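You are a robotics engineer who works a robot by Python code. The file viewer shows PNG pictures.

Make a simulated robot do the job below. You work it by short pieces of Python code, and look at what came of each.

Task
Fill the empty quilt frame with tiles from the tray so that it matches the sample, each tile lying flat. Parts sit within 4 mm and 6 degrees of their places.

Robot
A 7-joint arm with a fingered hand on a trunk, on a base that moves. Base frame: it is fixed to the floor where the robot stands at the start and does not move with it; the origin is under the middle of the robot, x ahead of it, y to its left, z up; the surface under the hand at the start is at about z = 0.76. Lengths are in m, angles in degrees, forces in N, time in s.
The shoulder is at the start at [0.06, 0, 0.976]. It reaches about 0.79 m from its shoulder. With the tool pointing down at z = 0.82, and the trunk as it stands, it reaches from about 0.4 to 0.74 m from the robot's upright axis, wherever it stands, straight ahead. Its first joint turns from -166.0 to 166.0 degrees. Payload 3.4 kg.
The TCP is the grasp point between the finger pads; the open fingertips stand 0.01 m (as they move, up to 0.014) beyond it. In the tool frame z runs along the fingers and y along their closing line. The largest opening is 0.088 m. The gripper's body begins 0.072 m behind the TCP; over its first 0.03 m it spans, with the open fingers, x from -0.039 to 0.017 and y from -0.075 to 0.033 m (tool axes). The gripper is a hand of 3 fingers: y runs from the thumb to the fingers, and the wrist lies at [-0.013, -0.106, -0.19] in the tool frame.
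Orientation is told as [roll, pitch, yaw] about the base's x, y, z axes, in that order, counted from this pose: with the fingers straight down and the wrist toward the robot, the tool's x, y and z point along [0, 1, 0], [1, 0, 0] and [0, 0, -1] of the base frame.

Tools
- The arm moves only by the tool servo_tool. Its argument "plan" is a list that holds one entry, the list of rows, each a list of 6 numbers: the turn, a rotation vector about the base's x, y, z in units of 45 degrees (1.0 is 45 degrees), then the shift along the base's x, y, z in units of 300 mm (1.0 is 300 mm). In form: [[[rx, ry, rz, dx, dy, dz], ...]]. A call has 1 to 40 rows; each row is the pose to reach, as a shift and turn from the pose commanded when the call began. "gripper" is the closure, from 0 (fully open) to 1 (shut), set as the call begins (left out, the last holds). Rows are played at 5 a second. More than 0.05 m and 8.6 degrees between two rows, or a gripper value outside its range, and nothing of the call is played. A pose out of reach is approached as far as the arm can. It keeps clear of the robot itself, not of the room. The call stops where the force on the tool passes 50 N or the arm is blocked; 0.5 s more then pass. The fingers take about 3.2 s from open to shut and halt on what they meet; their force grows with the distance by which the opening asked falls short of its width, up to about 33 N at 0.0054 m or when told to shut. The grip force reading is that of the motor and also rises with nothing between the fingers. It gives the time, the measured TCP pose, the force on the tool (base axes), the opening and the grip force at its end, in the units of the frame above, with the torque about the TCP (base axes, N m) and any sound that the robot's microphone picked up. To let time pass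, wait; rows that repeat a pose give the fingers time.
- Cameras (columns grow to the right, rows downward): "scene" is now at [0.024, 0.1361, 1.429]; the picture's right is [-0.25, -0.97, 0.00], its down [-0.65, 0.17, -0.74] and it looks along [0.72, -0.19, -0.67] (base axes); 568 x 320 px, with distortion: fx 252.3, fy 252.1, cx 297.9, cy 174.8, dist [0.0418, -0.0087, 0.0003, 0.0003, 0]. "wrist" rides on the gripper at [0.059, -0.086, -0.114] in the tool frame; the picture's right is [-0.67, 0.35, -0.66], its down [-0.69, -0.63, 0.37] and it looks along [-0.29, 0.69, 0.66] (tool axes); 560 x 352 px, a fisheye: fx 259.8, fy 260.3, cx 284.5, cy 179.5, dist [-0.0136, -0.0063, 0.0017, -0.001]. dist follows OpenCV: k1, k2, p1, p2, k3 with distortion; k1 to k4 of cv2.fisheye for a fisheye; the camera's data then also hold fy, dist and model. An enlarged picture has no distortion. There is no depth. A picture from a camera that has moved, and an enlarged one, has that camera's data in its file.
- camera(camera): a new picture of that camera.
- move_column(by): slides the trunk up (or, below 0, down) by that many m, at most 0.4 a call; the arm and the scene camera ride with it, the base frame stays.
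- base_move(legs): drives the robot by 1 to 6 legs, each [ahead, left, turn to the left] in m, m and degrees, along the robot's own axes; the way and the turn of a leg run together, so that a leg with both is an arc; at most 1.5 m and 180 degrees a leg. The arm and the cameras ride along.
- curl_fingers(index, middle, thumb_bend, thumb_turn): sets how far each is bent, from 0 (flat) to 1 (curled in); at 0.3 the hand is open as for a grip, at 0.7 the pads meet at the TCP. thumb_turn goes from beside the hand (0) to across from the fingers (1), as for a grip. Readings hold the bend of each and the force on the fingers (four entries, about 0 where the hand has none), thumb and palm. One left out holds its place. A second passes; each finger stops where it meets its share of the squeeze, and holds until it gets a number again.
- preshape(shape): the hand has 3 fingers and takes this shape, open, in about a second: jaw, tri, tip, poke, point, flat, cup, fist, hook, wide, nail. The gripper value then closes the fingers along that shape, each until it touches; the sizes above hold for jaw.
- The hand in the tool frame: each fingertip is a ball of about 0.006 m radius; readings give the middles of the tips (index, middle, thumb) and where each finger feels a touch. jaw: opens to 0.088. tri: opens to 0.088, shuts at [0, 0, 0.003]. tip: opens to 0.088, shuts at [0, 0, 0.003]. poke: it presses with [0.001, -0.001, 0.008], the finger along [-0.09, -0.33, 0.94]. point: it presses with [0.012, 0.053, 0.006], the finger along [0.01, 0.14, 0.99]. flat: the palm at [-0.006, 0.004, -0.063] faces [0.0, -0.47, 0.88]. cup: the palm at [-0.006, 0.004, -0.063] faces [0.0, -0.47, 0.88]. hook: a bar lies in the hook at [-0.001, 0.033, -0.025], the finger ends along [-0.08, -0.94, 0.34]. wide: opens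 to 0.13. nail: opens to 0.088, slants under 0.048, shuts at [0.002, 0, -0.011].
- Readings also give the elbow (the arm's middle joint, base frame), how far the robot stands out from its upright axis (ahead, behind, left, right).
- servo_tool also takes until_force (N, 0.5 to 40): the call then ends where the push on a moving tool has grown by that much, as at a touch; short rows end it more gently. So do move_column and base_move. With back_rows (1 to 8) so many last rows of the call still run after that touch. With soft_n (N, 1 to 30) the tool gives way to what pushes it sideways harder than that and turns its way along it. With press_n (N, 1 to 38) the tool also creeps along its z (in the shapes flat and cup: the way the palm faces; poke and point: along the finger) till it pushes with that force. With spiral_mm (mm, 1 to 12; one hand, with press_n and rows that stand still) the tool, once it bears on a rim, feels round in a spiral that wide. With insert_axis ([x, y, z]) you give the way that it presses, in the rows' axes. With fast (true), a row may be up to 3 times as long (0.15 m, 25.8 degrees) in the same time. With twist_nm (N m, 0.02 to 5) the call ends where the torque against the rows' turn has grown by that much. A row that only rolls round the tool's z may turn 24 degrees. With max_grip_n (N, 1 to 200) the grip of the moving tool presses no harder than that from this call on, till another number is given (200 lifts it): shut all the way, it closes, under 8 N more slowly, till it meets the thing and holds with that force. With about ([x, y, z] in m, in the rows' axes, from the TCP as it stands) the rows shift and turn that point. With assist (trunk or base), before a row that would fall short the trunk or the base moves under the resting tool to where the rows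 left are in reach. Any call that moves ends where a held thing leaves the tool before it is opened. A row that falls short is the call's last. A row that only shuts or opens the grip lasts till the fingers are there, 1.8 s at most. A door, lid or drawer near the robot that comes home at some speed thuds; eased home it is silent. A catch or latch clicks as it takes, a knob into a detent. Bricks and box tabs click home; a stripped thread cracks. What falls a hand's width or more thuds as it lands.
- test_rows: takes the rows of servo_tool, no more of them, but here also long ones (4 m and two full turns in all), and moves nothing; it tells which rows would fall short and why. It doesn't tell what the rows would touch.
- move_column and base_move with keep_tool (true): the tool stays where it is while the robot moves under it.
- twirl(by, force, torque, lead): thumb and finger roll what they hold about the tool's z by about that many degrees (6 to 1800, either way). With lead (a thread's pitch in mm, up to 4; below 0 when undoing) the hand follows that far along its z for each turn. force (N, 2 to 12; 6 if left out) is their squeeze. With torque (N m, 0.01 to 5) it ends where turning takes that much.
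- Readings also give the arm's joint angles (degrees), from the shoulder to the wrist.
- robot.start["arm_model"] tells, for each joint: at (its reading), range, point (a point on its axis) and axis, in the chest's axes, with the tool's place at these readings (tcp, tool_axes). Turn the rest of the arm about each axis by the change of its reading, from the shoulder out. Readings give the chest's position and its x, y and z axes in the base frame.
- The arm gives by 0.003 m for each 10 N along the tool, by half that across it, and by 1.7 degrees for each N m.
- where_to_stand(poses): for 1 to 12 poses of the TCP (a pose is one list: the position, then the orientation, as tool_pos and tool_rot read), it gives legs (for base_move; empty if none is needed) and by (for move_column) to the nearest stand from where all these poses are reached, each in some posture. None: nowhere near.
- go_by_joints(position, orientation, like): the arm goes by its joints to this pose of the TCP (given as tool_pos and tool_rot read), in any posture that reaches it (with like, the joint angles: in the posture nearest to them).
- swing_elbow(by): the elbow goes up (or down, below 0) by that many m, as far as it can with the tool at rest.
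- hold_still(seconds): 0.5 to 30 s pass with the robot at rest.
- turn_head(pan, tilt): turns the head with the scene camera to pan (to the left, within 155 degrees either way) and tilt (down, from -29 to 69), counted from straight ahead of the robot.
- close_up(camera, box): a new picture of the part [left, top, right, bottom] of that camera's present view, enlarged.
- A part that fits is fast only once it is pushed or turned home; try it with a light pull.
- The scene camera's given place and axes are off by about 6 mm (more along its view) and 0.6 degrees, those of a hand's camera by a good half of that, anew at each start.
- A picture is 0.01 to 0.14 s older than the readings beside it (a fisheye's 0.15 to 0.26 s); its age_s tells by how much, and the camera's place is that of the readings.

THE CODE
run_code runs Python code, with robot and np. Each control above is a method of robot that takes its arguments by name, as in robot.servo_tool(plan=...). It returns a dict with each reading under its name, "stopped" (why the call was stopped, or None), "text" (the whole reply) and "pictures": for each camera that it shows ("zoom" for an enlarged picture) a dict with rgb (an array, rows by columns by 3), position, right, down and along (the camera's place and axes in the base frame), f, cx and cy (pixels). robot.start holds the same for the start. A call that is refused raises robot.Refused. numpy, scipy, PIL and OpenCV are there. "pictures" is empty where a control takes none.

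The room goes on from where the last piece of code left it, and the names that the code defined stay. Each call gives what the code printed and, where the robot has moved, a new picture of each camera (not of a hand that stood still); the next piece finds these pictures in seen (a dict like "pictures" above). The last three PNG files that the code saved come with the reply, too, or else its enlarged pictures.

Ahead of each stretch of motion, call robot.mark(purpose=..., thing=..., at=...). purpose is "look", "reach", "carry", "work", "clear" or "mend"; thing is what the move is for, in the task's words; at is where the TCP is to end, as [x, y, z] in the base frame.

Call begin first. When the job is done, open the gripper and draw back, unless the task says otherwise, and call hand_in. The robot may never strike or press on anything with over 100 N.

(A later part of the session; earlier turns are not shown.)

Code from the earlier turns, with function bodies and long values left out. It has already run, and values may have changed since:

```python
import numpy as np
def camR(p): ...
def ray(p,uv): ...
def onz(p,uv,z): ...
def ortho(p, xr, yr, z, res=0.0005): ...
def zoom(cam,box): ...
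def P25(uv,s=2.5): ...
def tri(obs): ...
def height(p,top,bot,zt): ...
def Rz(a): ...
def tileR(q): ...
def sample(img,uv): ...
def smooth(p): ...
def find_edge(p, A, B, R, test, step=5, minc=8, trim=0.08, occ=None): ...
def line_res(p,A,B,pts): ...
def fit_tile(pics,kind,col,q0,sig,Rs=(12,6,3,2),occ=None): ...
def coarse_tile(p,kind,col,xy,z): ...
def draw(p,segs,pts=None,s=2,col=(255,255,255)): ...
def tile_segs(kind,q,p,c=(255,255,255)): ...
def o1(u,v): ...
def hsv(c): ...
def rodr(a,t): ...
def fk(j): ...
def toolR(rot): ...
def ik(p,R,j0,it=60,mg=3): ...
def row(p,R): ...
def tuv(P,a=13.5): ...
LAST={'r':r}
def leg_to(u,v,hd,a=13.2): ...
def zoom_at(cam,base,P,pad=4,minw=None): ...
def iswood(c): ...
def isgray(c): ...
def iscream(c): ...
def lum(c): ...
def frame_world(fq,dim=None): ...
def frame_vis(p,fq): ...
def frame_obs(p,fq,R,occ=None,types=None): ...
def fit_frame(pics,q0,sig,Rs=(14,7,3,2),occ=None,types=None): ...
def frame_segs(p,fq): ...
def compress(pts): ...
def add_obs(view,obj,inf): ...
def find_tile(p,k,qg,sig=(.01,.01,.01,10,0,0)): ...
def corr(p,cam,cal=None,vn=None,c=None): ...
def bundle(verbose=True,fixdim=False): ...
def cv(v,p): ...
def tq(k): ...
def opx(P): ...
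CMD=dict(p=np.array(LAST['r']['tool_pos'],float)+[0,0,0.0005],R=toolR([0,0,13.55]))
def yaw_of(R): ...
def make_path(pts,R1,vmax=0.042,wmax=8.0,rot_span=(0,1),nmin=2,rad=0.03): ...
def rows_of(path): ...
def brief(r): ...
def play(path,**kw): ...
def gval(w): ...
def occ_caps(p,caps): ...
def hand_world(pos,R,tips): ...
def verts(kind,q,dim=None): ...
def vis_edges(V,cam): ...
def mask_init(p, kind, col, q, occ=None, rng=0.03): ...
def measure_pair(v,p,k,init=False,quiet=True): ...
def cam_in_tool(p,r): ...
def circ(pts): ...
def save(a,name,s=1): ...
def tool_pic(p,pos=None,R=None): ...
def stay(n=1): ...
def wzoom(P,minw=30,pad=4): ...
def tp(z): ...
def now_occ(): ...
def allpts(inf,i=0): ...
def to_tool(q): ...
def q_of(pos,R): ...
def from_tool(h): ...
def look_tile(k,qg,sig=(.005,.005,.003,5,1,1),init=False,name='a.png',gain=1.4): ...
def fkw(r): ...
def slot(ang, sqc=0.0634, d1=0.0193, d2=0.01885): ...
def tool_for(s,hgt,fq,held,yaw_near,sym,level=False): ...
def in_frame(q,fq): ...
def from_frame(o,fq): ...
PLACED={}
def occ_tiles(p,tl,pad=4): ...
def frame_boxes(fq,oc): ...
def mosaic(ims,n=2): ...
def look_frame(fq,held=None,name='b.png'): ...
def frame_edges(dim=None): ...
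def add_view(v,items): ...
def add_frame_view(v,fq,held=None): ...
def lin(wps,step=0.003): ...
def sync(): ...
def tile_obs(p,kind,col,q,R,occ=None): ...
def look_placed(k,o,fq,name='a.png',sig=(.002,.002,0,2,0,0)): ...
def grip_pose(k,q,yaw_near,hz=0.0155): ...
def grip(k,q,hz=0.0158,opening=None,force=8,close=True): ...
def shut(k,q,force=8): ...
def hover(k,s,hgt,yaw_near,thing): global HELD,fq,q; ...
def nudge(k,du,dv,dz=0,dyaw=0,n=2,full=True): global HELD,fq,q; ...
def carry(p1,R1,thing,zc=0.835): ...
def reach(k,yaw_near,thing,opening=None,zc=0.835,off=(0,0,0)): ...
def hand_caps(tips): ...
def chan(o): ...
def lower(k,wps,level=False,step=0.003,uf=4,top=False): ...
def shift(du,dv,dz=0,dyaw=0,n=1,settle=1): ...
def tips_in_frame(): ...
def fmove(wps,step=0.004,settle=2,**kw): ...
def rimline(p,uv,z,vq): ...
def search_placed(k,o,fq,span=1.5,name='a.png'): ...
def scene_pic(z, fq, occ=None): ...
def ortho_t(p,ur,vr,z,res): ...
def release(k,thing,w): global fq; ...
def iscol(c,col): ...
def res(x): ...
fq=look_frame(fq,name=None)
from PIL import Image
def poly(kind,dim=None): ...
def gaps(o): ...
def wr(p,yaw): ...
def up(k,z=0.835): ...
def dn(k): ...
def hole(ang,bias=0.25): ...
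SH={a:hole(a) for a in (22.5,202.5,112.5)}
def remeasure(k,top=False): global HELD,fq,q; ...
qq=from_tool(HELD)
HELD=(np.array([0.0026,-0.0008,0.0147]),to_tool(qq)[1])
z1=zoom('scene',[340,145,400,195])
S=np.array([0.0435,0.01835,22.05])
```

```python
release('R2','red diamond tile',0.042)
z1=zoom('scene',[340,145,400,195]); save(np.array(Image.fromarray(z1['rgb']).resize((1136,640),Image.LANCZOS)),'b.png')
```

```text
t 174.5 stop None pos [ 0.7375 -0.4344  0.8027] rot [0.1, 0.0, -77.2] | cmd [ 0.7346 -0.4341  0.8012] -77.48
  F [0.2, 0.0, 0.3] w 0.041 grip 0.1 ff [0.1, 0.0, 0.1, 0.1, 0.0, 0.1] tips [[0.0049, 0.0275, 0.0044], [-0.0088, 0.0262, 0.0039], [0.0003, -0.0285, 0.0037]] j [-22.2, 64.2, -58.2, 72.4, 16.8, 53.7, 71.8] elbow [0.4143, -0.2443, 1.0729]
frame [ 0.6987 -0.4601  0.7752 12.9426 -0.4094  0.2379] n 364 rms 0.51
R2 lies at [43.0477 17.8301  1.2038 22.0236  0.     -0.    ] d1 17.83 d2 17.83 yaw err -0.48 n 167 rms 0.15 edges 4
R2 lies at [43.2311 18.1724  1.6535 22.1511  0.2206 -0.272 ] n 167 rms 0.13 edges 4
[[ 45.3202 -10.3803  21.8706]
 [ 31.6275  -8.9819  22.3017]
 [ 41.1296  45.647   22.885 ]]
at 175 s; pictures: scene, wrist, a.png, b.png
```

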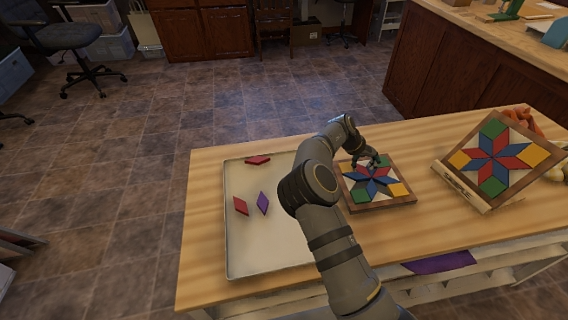

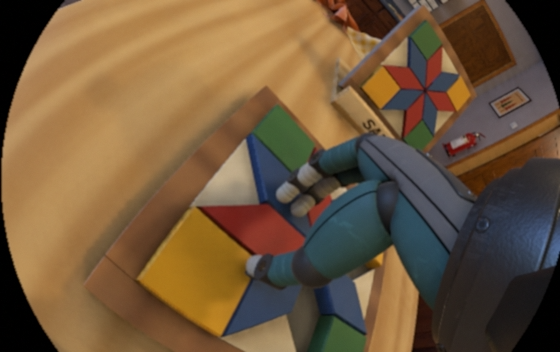

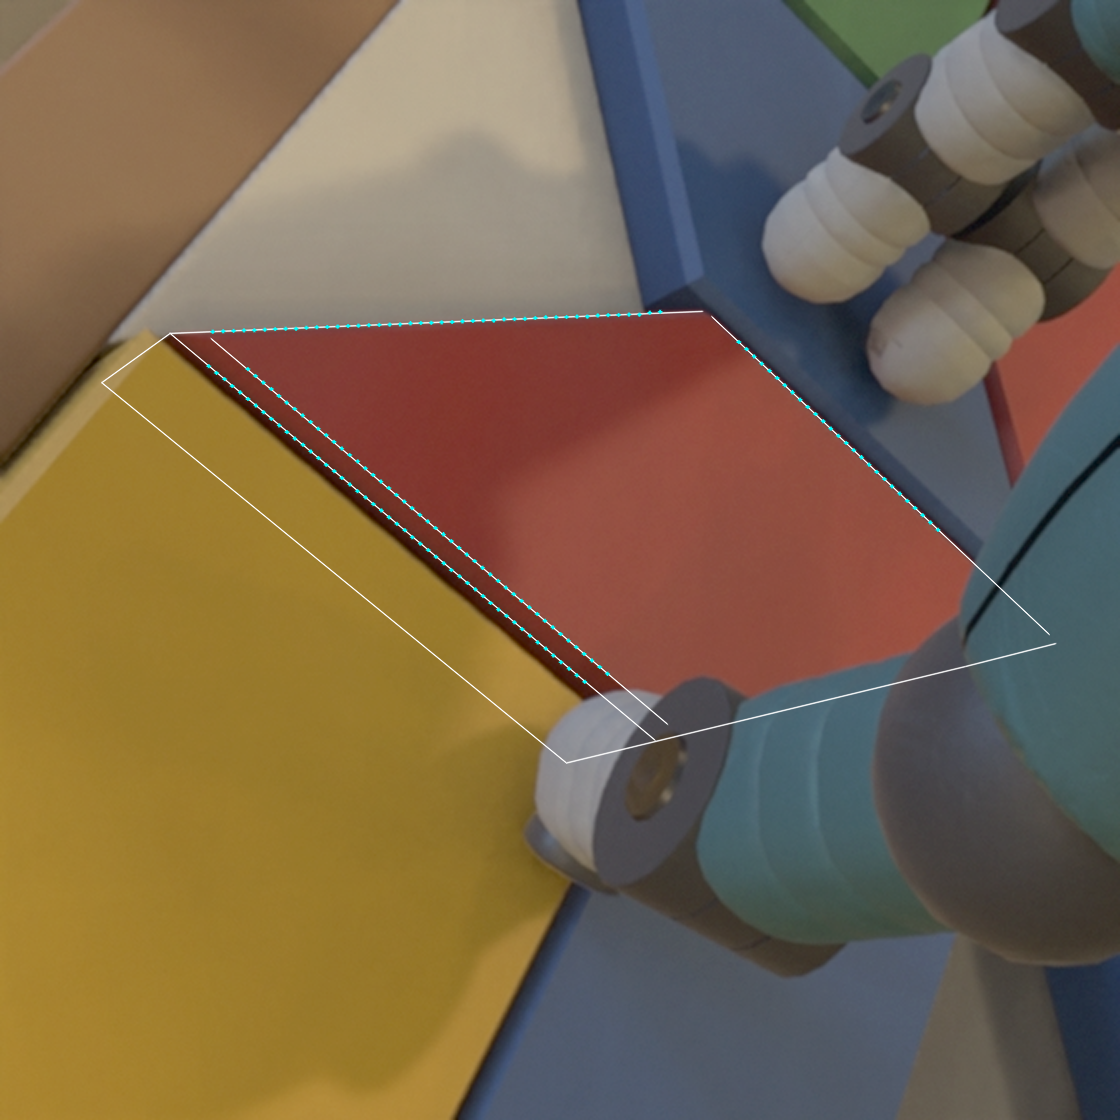

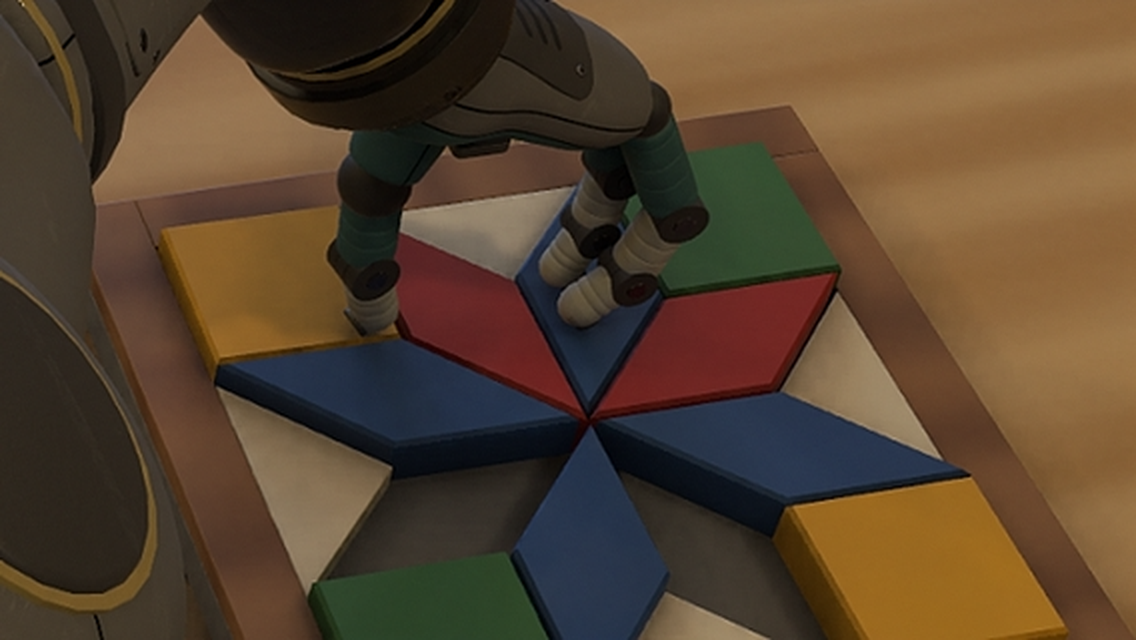

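```python
PLACED['R2']=np.array([43.2,18.12,1.2,22.15,0,0])
q=reach('R3',-71,'red diamond tile',opening=0.046)
```

```text
t 178.6 stop None pos [ 0.5842 -0.0414  0.8055] rot [-0.1, -0.2, -70.1] | cmd [ 0.5832 -0.0416  0.8043] -70.76
  F [-0.7, 0.2, -0.6] w 0.0455 grip 0.1 ff [0.1, 0.1, 0.0, 0.0, 0.0, 0.0] tips [[0.0054, 0.0286, 0.0045], [-0.009, 0.0284, 0.0037], [0.0, -0.0292, 0.003]] j [-62.8, 68.8, -55.9, 57.4, 16.2, 84.8, 106.7] elbow [0.2834, -0.1256, 1.0558]
R3 [ 0.5863 -0.041   0.763  41.2969  0.0864 -0.0029] n 225 rms 0.15 edges 7 f 954.6 in tool [ 3.116   0.4224 41.2675]
at 179 s; pictures: scene, wrist, a.png
```

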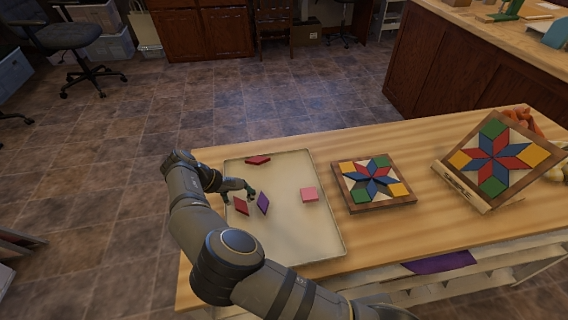

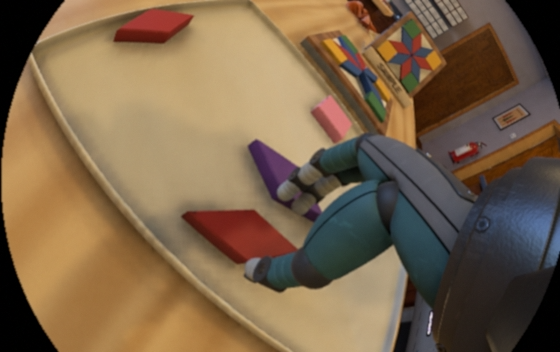

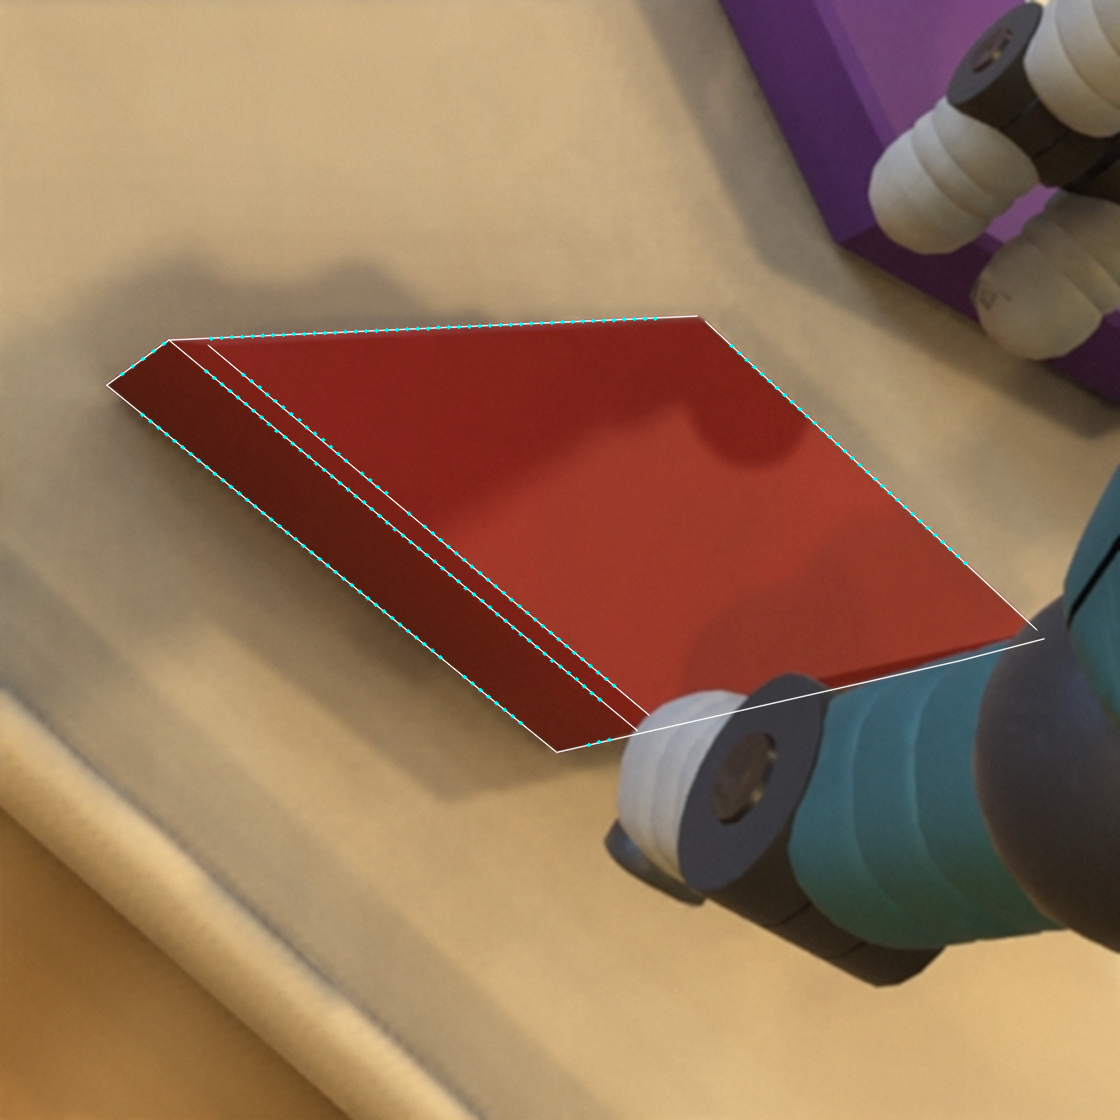

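```python
p=tp(LAST['z']); sc=p['rgb'].shape[1]/1120
def bp(p,u,v,z):
    d=p['along']+p['right']*(u-p['cx'])/p['f']+p['down']*(v-p['cy'])/p['f']; return p['position']+d*(z-p['position'][2])/d[2]
g,R=grip_pose('R3',q,-71,0.0147)
room=[((bp(p,u*sc,v*sc,q[2]+0.012)-g)@R)[1] for u,v in ((20,700),(470,1105))]; print(room)
assert max(room)<-0.040
def grip2(k,q,hz=0.0147,opening=0.043):
    g,R=grip_pose(k,q,yaw_of(CMD['R']),hz); path=make_path([g+[0,0,0.015],g],R,vmax=0.011,rad=0.003,rot_span=(0,0.6))
    r=play(path+path[-1:],gripper=gval(opening))
    assert not r['stopped'] and max(r['finger forces'])<1.0 and abs(r['ft_force'][2])<2.5
    q2=look_tile(k,q,sig=(.003,.003,.002,3,.3,.3),name='b.png'); dz=0.0143-to_tool(q2)[0][2]; print('dz',dz); assert abs(dz)<0.003
    if abs(dz)<0.0006: dz=0
    r=play([(CMD['p']+[0,0,dz*0.8],CMD['R'])],gripper=1.0,max_grip_n=8)
    if r['grasp_force']<5: r=play(stay(1),gripper=1.0,max_grip_n=8)
    print('  touch',r.get('touch'))
    return to_tool(look_tile(k,q2,sig=(.003,.003,.001,4,1,1)))
HELD=grip2('R3',q,0.0150)
```

```text
[np.float64(-0.044650904351971756), np.float64(-0.04849276736523472)]
t 179.9 stop None pos [ 0.5851 -0.0418  0.7799] rot [0.0, 0.2, -70.5] | cmd [ 0.5836 -0.0419  0.778 ] -71.2
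  F [0.8, 1.2, 0.6] w 0.0429 grip 0.0 ff [0.0, 0.0, 0.0, 0.0, 0.1, 0.0] tips [[0.0044, 0.0279, 0.0046], [-0.0088, 0.0274, 0.0031], [0.0, -0.0277, 0.0024]] j [-62.8, 72.1, -56.6, 57.6, 19.4, 82.7, 107.3] elbow [0.2855, -0.1214, 1.0383]
R3 [ 0.5859 -0.0411  0.7631 41.0359 -0.1903 -0.0011] n 214 rms 0.16 edges 6 f 910.5 in tool [ 2.3748  0.0011 14.9528]
dz -0.0006528069009816631
t 181.1 stop None pos [ 0.5848 -0.042   0.7795] rot [0.0, 0.2, -70.5] | cmd [ 0.5836 -0.0419  0.7775] -71.2
  F [0.1, 0.6, 0.4] w 0.031 grip 7.8 ff [5.1, 2.3, 0.0, 0.0, 7.2, 0.0] tips [[0.0047, 0.0205, 0.0037], [-0.0093, 0.0221, 0.0023], [0.0001, -0.0229, 0.0028]] j [-62.8, 72.1, -56.6, 57.7, 19.4, 82.5, 107.4] elbow [0.2855, -0.1214, 1.0383]
  touch [[0.0046, 0.019, 0.0044], [-0.0088, 0.0175, 0.0036], [-0.0007, -0.0185, 0.0029]]
R3 [ 0.5855 -0.0404  0.7639 40.1301 -0.0816  0.2213] n 185 rms 0.15 edges 6 f 911.3 in tool [ 2.1984 -0.831  13.5795]
at 181 s; pictures: scene, wrist, b.png, a.png
```

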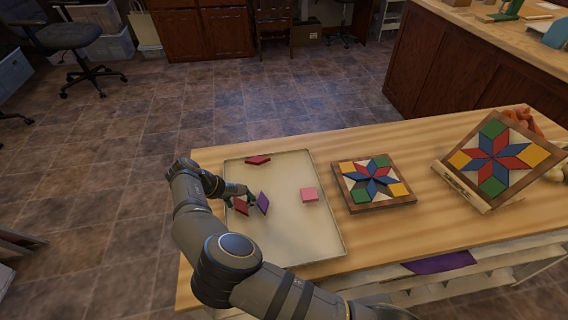

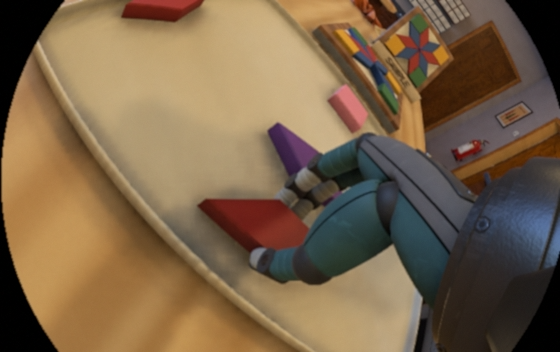

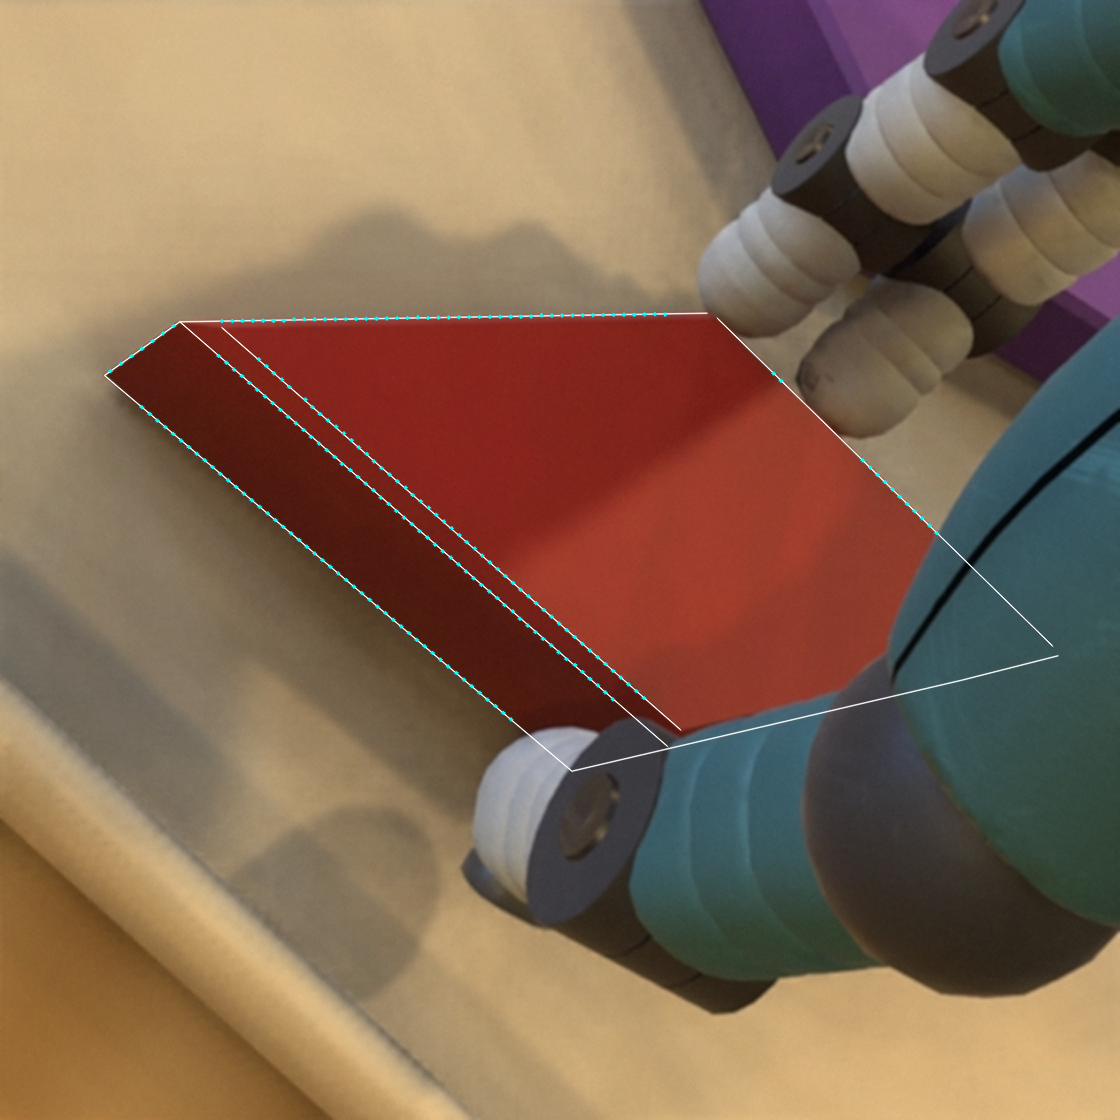

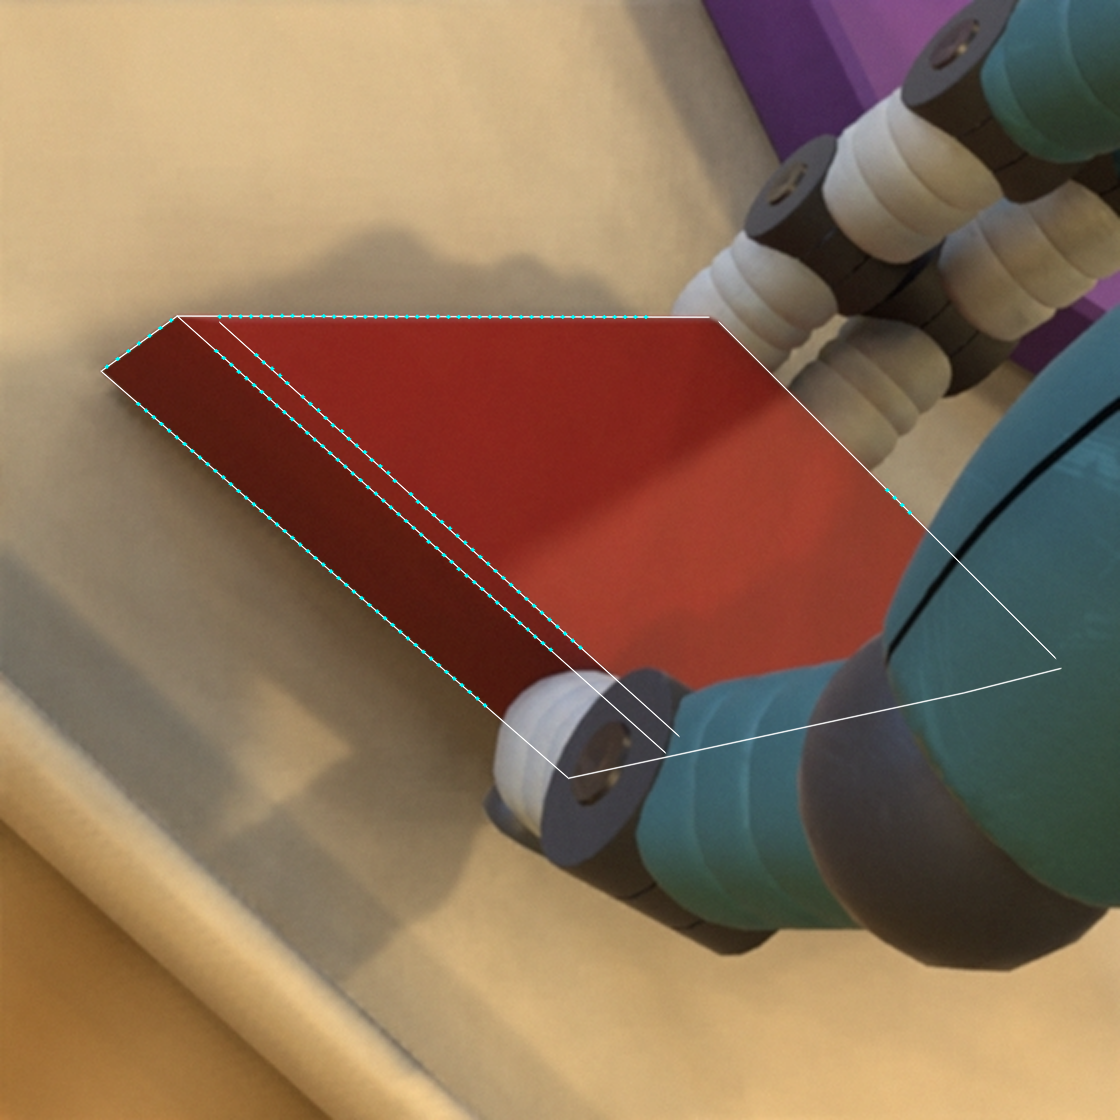

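```python
S=hole(202.5)
hover('R3',S,0.0215,-77,'red diamond tile')
for k in ('Y2','B3','B4','R2','R4'): look_placed(k,PLACED[k],fq,name=None); print('   was',PLACED[k])
print(tips_in_frame())
```

```text
202.5 [-44.0575 -18.782  202.52  ] d1 18.78 d2 17.87 yaw err 0.02 {'Y2': 0.75, 'B3': 0.82, 'B4': 0.89, 'B2': 2.19, 'R4': 0.94, 'R2': 1.11, 'tri180': 1.25, 'rim': 1.58}
t 186.0 stop None pos [ 0.6584 -0.492   0.8119] rot [0.0, -0.1, -75.3] | cmd [ 0.6572 -0.4898  0.8107] -76.11
  F [0.6, -0.1, 0.1] w 0.0311 grip 8.4 ff [5.1, 2.9, 0.0, 0.0, 7.9, 0.0] tips [[0.0049, 0.0212, 0.0033], [-0.0094, 0.0205, 0.0025], [0.0001, -0.0229, 0.0028]] j [-28.1, 50.1, -61.0, 99.9, 11.6, 37.3, 64.3] elbow [0.3785, -0.2434, 1.1303]
  touch [[0.0046, 0.0164, 0.0032], [-0.0091, 0.0164, 0.0028], [-0.0002, -0.019, 0.0023]]
R3 [ 0.6593 -0.488   0.7973 35.8036 -0.1151 -0.8081] n 149 rms 0.17 edges 6 f 910.5 in tool [ 2.5188 -1.321  13.3876]
frame [ 0.7003 -0.4604  0.7749 12.1848  0.0052  0.0335] n 583 rms 0.3
tile in frame [-45.9068 -18.3186  22.324   23.6188  -0.2952  -0.7972] aim [-44.0575 -18.782  202.52  ]
Y2 lies at [-61.8351 -63.1221   1.2009  -0.022    0.      -0.    ] n 45 rms 0.07 edges 2
   was [-63.4916 -63.2082   1.2      0.0496   0.       0.    ]
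B3 lies at [-18.5954 -45.3164   1.2     67.4001   0.      -0.    ] n 77 rms 0.4 edges 4
   was [-18.72 -45.63   1.2   67.18   0.     0.  ]
B4 lies at [-45.064   18.1288   1.2001 157.5361  -0.      -0.    ] n 214 rms 0.29 edges 5
   was [-45.15  18.15   1.2  157.52   0.     0.  ]
R2 lies at [43.1729 18.1927  1.2    22.3789 -0.     -0.    ] n 258 rms 0.21 edges 6
   was [43.2  18.12  1.2  22.15  0.    0.  ]
R4 lies at [ 19.4775 -44.7664   1.2028 112.8062   0.      -0.    ] n 187 rms 0.24 edges 5
   was [ 18.6424 -43.7656   1.2021 112.8194   0.      -0.    ]
[[-42.8633 -40.7567  32.418 ]
 [-57.1782 -40.4816  33.2101]
 [-48.9712   3.1814  32.9053]]
at 186 s; pictures: scene, wrist, a.png, b.png
```

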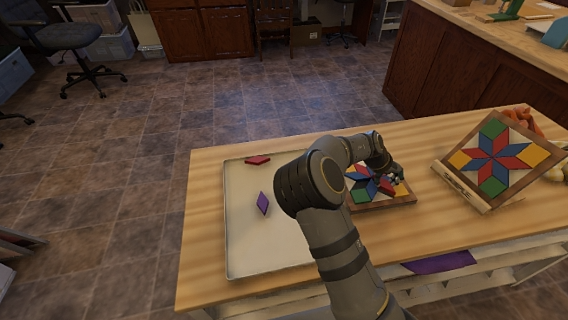

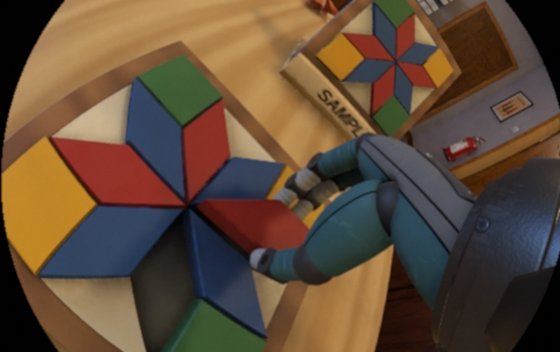

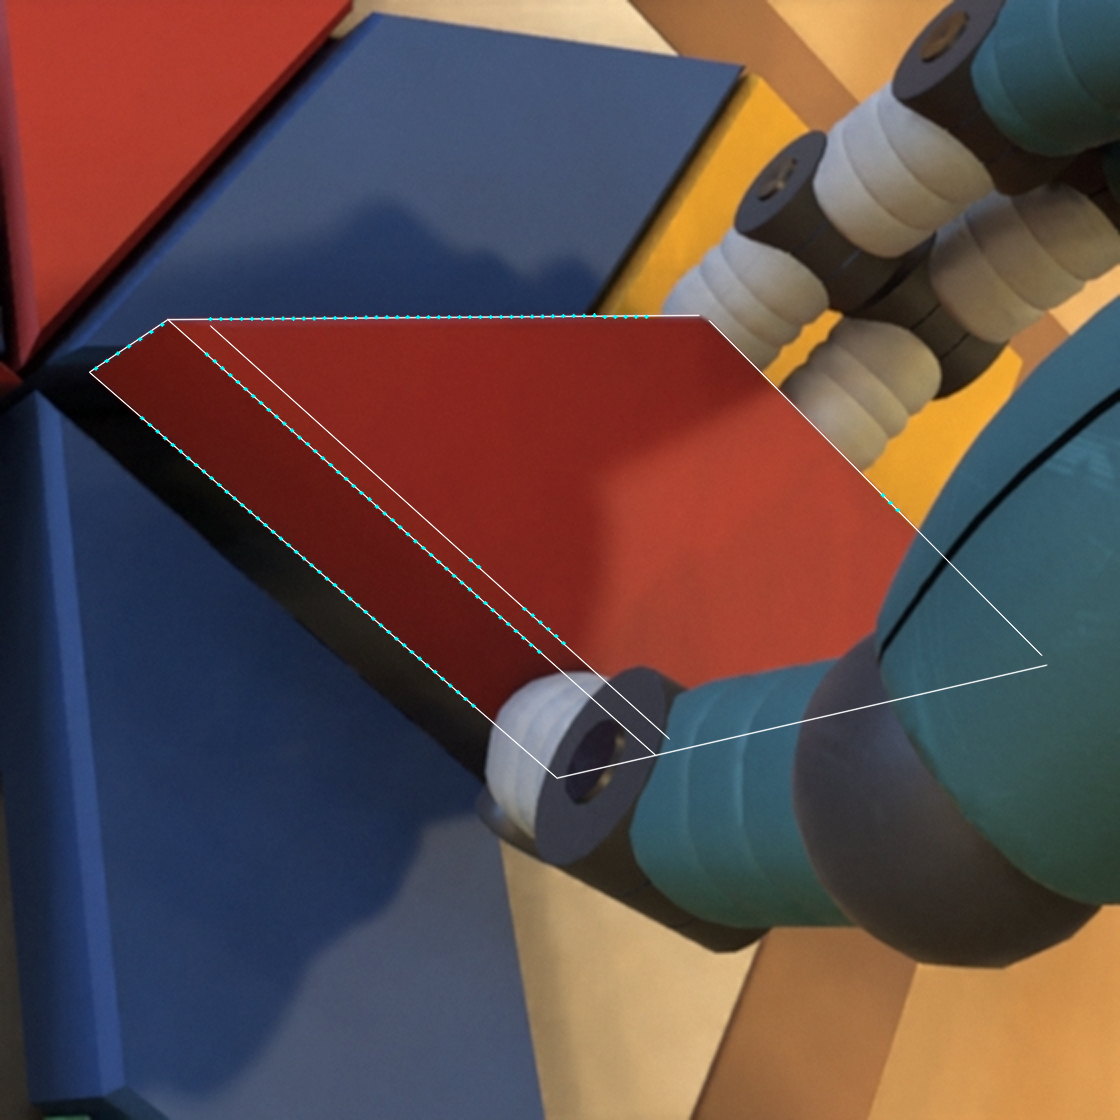

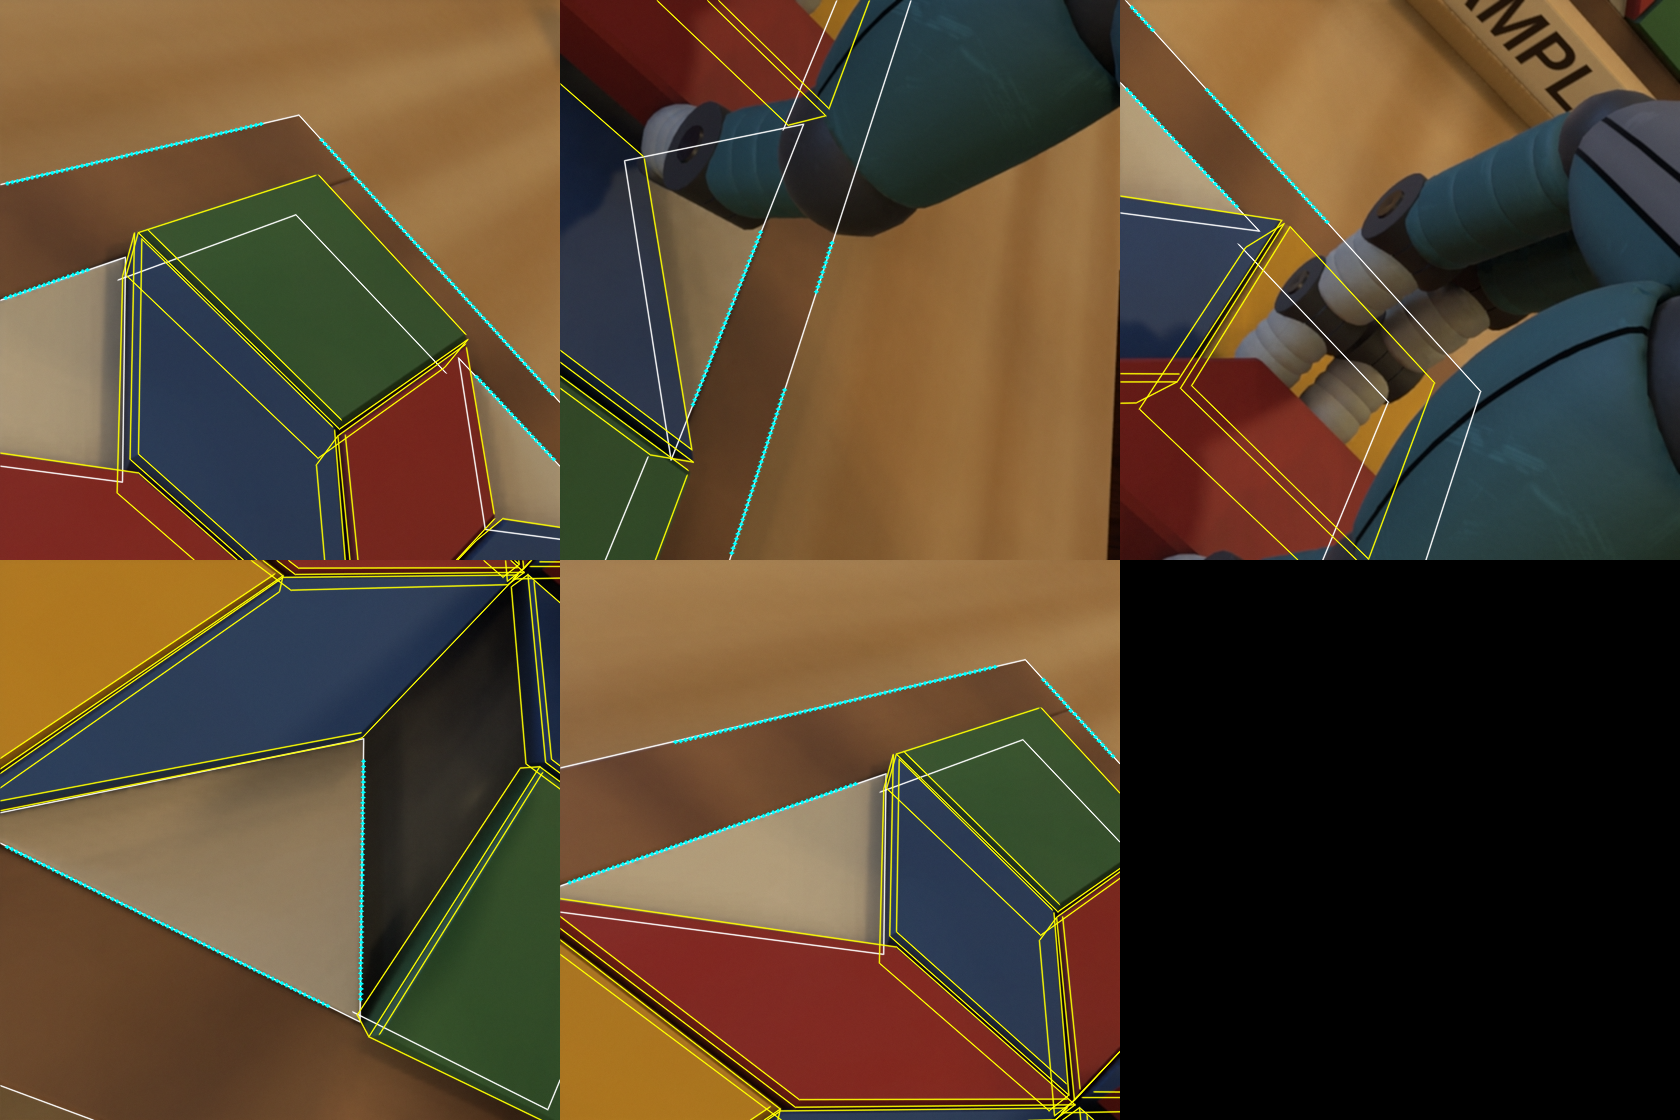

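```python
HELD=(np.array([0.00235,-0.0010,0.0139]),HELD[1])
S1=S+[-0.0003,0,0.1]
o=lower('R3',[(S1,0.018),(S1,0.0148)],uf=3,top=True)
print(tips_in_frame())
```

```text
t 187.4 stop None pos [ 0.6602 -0.4914  0.8046] rot [0.0, -0.1, -76.2] | cmd [ 0.6589 -0.4896  0.8037] -77.11
  F [0.1, 0.2, 0.2] w 0.0311 grip 7.9 ff [5.2, 2.8, 0.0, 0.0, 8.0, 0.0] tips [[0.0049, 0.0212, 0.0033], [-0.0094, 0.0205, 0.0025], [0.0001, -0.0229, 0.0028]] j [-27.5, 51.6, -60.4, 98.9, 12.2, 37.8, 65.6] elbow [0.3808, -0.2426, 1.1263]
  touch [[0.0048, 0.0168, 0.0022], [-0.0089, 0.017, 0.0031], [-0.0002, -0.0182, 0.0022]] mean F [-0.46, 0.3, -0.14]
frame [ 0.6999 -0.4604  0.775  12.3059  0.0424  0.0727] n 594 rms 0.29
tile in frame [-43.8851 -18.7452  14.8203  22.4161  -0.5951  -0.6923] d1 18.75 d2 17.78 yaw err -0.08 n 87 rms 0.12 in tool [ 2.4188 -0.9575 13.8604]
  gaps {'Y2': 0.78, 'B3': 0.74, 'B4': 0.84, 'B2': 2.07, 'R4': 0.74, 'R2': 1.16, 'tri180': 1.28, 'rim': 1.72}
[[-41.1912 -40.8659  25.4055]
 [-55.4984 -40.3099  26.1895]
 [-46.4379   3.1837  25.8561]]
at 187 s; pictures: scene, wrist, a.png
```

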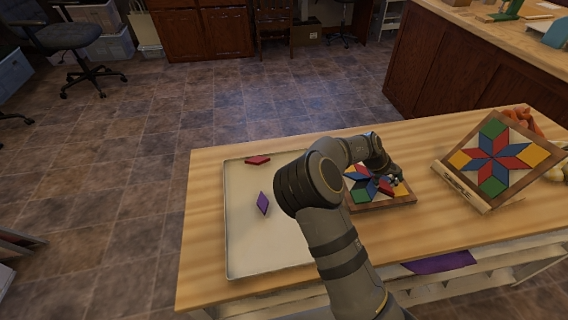

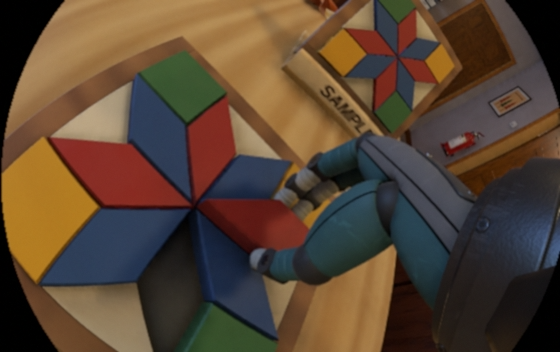

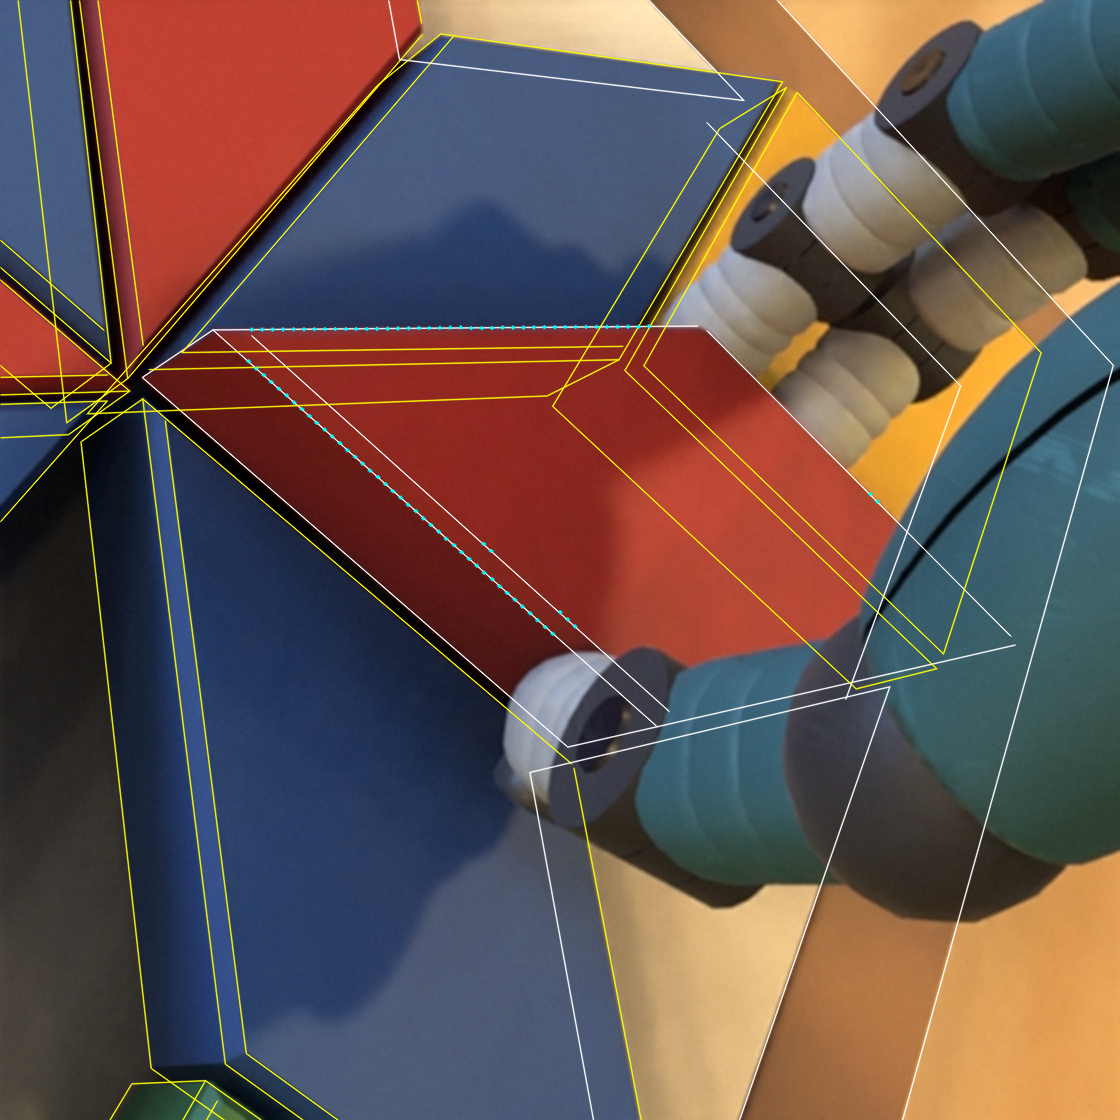

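```python
fmove([(0,0,-2.6)],step=0.003,until_force=2.5)
o=remeasure('R3',top=True); g_=gaps(o); print(tips_in_frame())
if g_['tri180']>0.5 and g_['rim']>0.9 and min(g_.values())>-0.3 and o[2]<13.1:
    release('R3','red diamond tile',0.042)
    z1=zoom('scene',[360,165,420,212]); save(np.array(Image.fromarray(z1['rgb']).resize((1136,640),Image.LANCZOS)),'b.png')
```

```text
t 188.2 stop None pos [ 0.6594 -0.4899  0.8031] rot [0.0, -0.1, -76.2] | cmd [ 0.6589 -0.4896  0.8011] -77.11
  F [0.5, -0.3, -0.2] w 0.0311 grip 8.4 ff [5.1, 2.9, 0.0, 0.0, 8.0, 0.0] tips [[0.0049, 0.0212, 0.0033], [-0.0094, 0.0205, 0.0025], [0.0001, -0.0229, 0.0028]] j [-27.5, 51.9, -60.2, 98.9, 12.3, 37.5, 65.7] elbow [0.3785, -0.241, 1.1219]
  mean F [-0.11, -0.16, -0.66] [[0.0042, 0.0169, 0.0033], [-0.0089, 0.0166, 0.0035], [-0.0002, -0.0189, 0.0015]]
frame [ 0.7    -0.4609  0.7748 12.2962  0.0663  0.0609] n 583 rms 0.26
tile in frame [-43.9655 -18.283   12.4625  22.3996  -0.652   -0.631 ] d1 18.28 d2 18.16 yaw err -0.10 n 92 rms 0.13 in tool [ 2.3851 -0.9511 13.8387]
  gaps {'Y2': 1.24, 'B3': 1.13, 'B4': 0.38, 'B1': 2.66, 'B2': 1.96, 'R4': 0.81, 'R2': 0.71, 'tri180': 0.88, 'rim': 1.63}
[[-41.2311 -40.3928  23.0334]
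 [-55.5382 -39.8389  23.8214]
 [-46.4851   3.6561  23.4695]]
t 189.4 stop None pos [ 0.6594 -0.4899  0.8033] rot [0.0, -0.1, -76.2] | cmd [ 0.6589 -0.4896  0.8011] -77.11
  F [0.2, -0.2, -0.1] w 0.0411 grip 0.1 ff [0.1, 0.0, 0.0, 0.0, 0.1, 0.0] tips [[0.0046, 0.0259, 0.0029], [-0.0101, 0.0274, 0.0027], [-0.0017, -0.028, 0.0031]] j [-27.5, 51.9, -60.2, 98.9, 12.3, 37.5, 65.7] elbow [0.3785, -0.241, 1.1219]
frame [ 0.7001 -0.4609  0.7747 12.3146  0.0521  0.0808] n 575 rms 0.27
R3 lies at [-43.4896 -19.2647   1.2005  22.714    0.      -0.    ] d1 19.26 d2 17.13 yaw err 0.21 n 173 rms 0.19 edges 4
R3 lies at [-43.4141 -18.831    1.6783  22.7057   0.3838   0.0765] n 174 rms 0.18 edges 4
[[-41.5305 -45.1065  23.507 ]
 [-56.2151 -46.7528  23.6916]
 [-48.3674   8.7277  23.2349]]
at 189 s; pictures: scene, wrist, a.png, b.png
```

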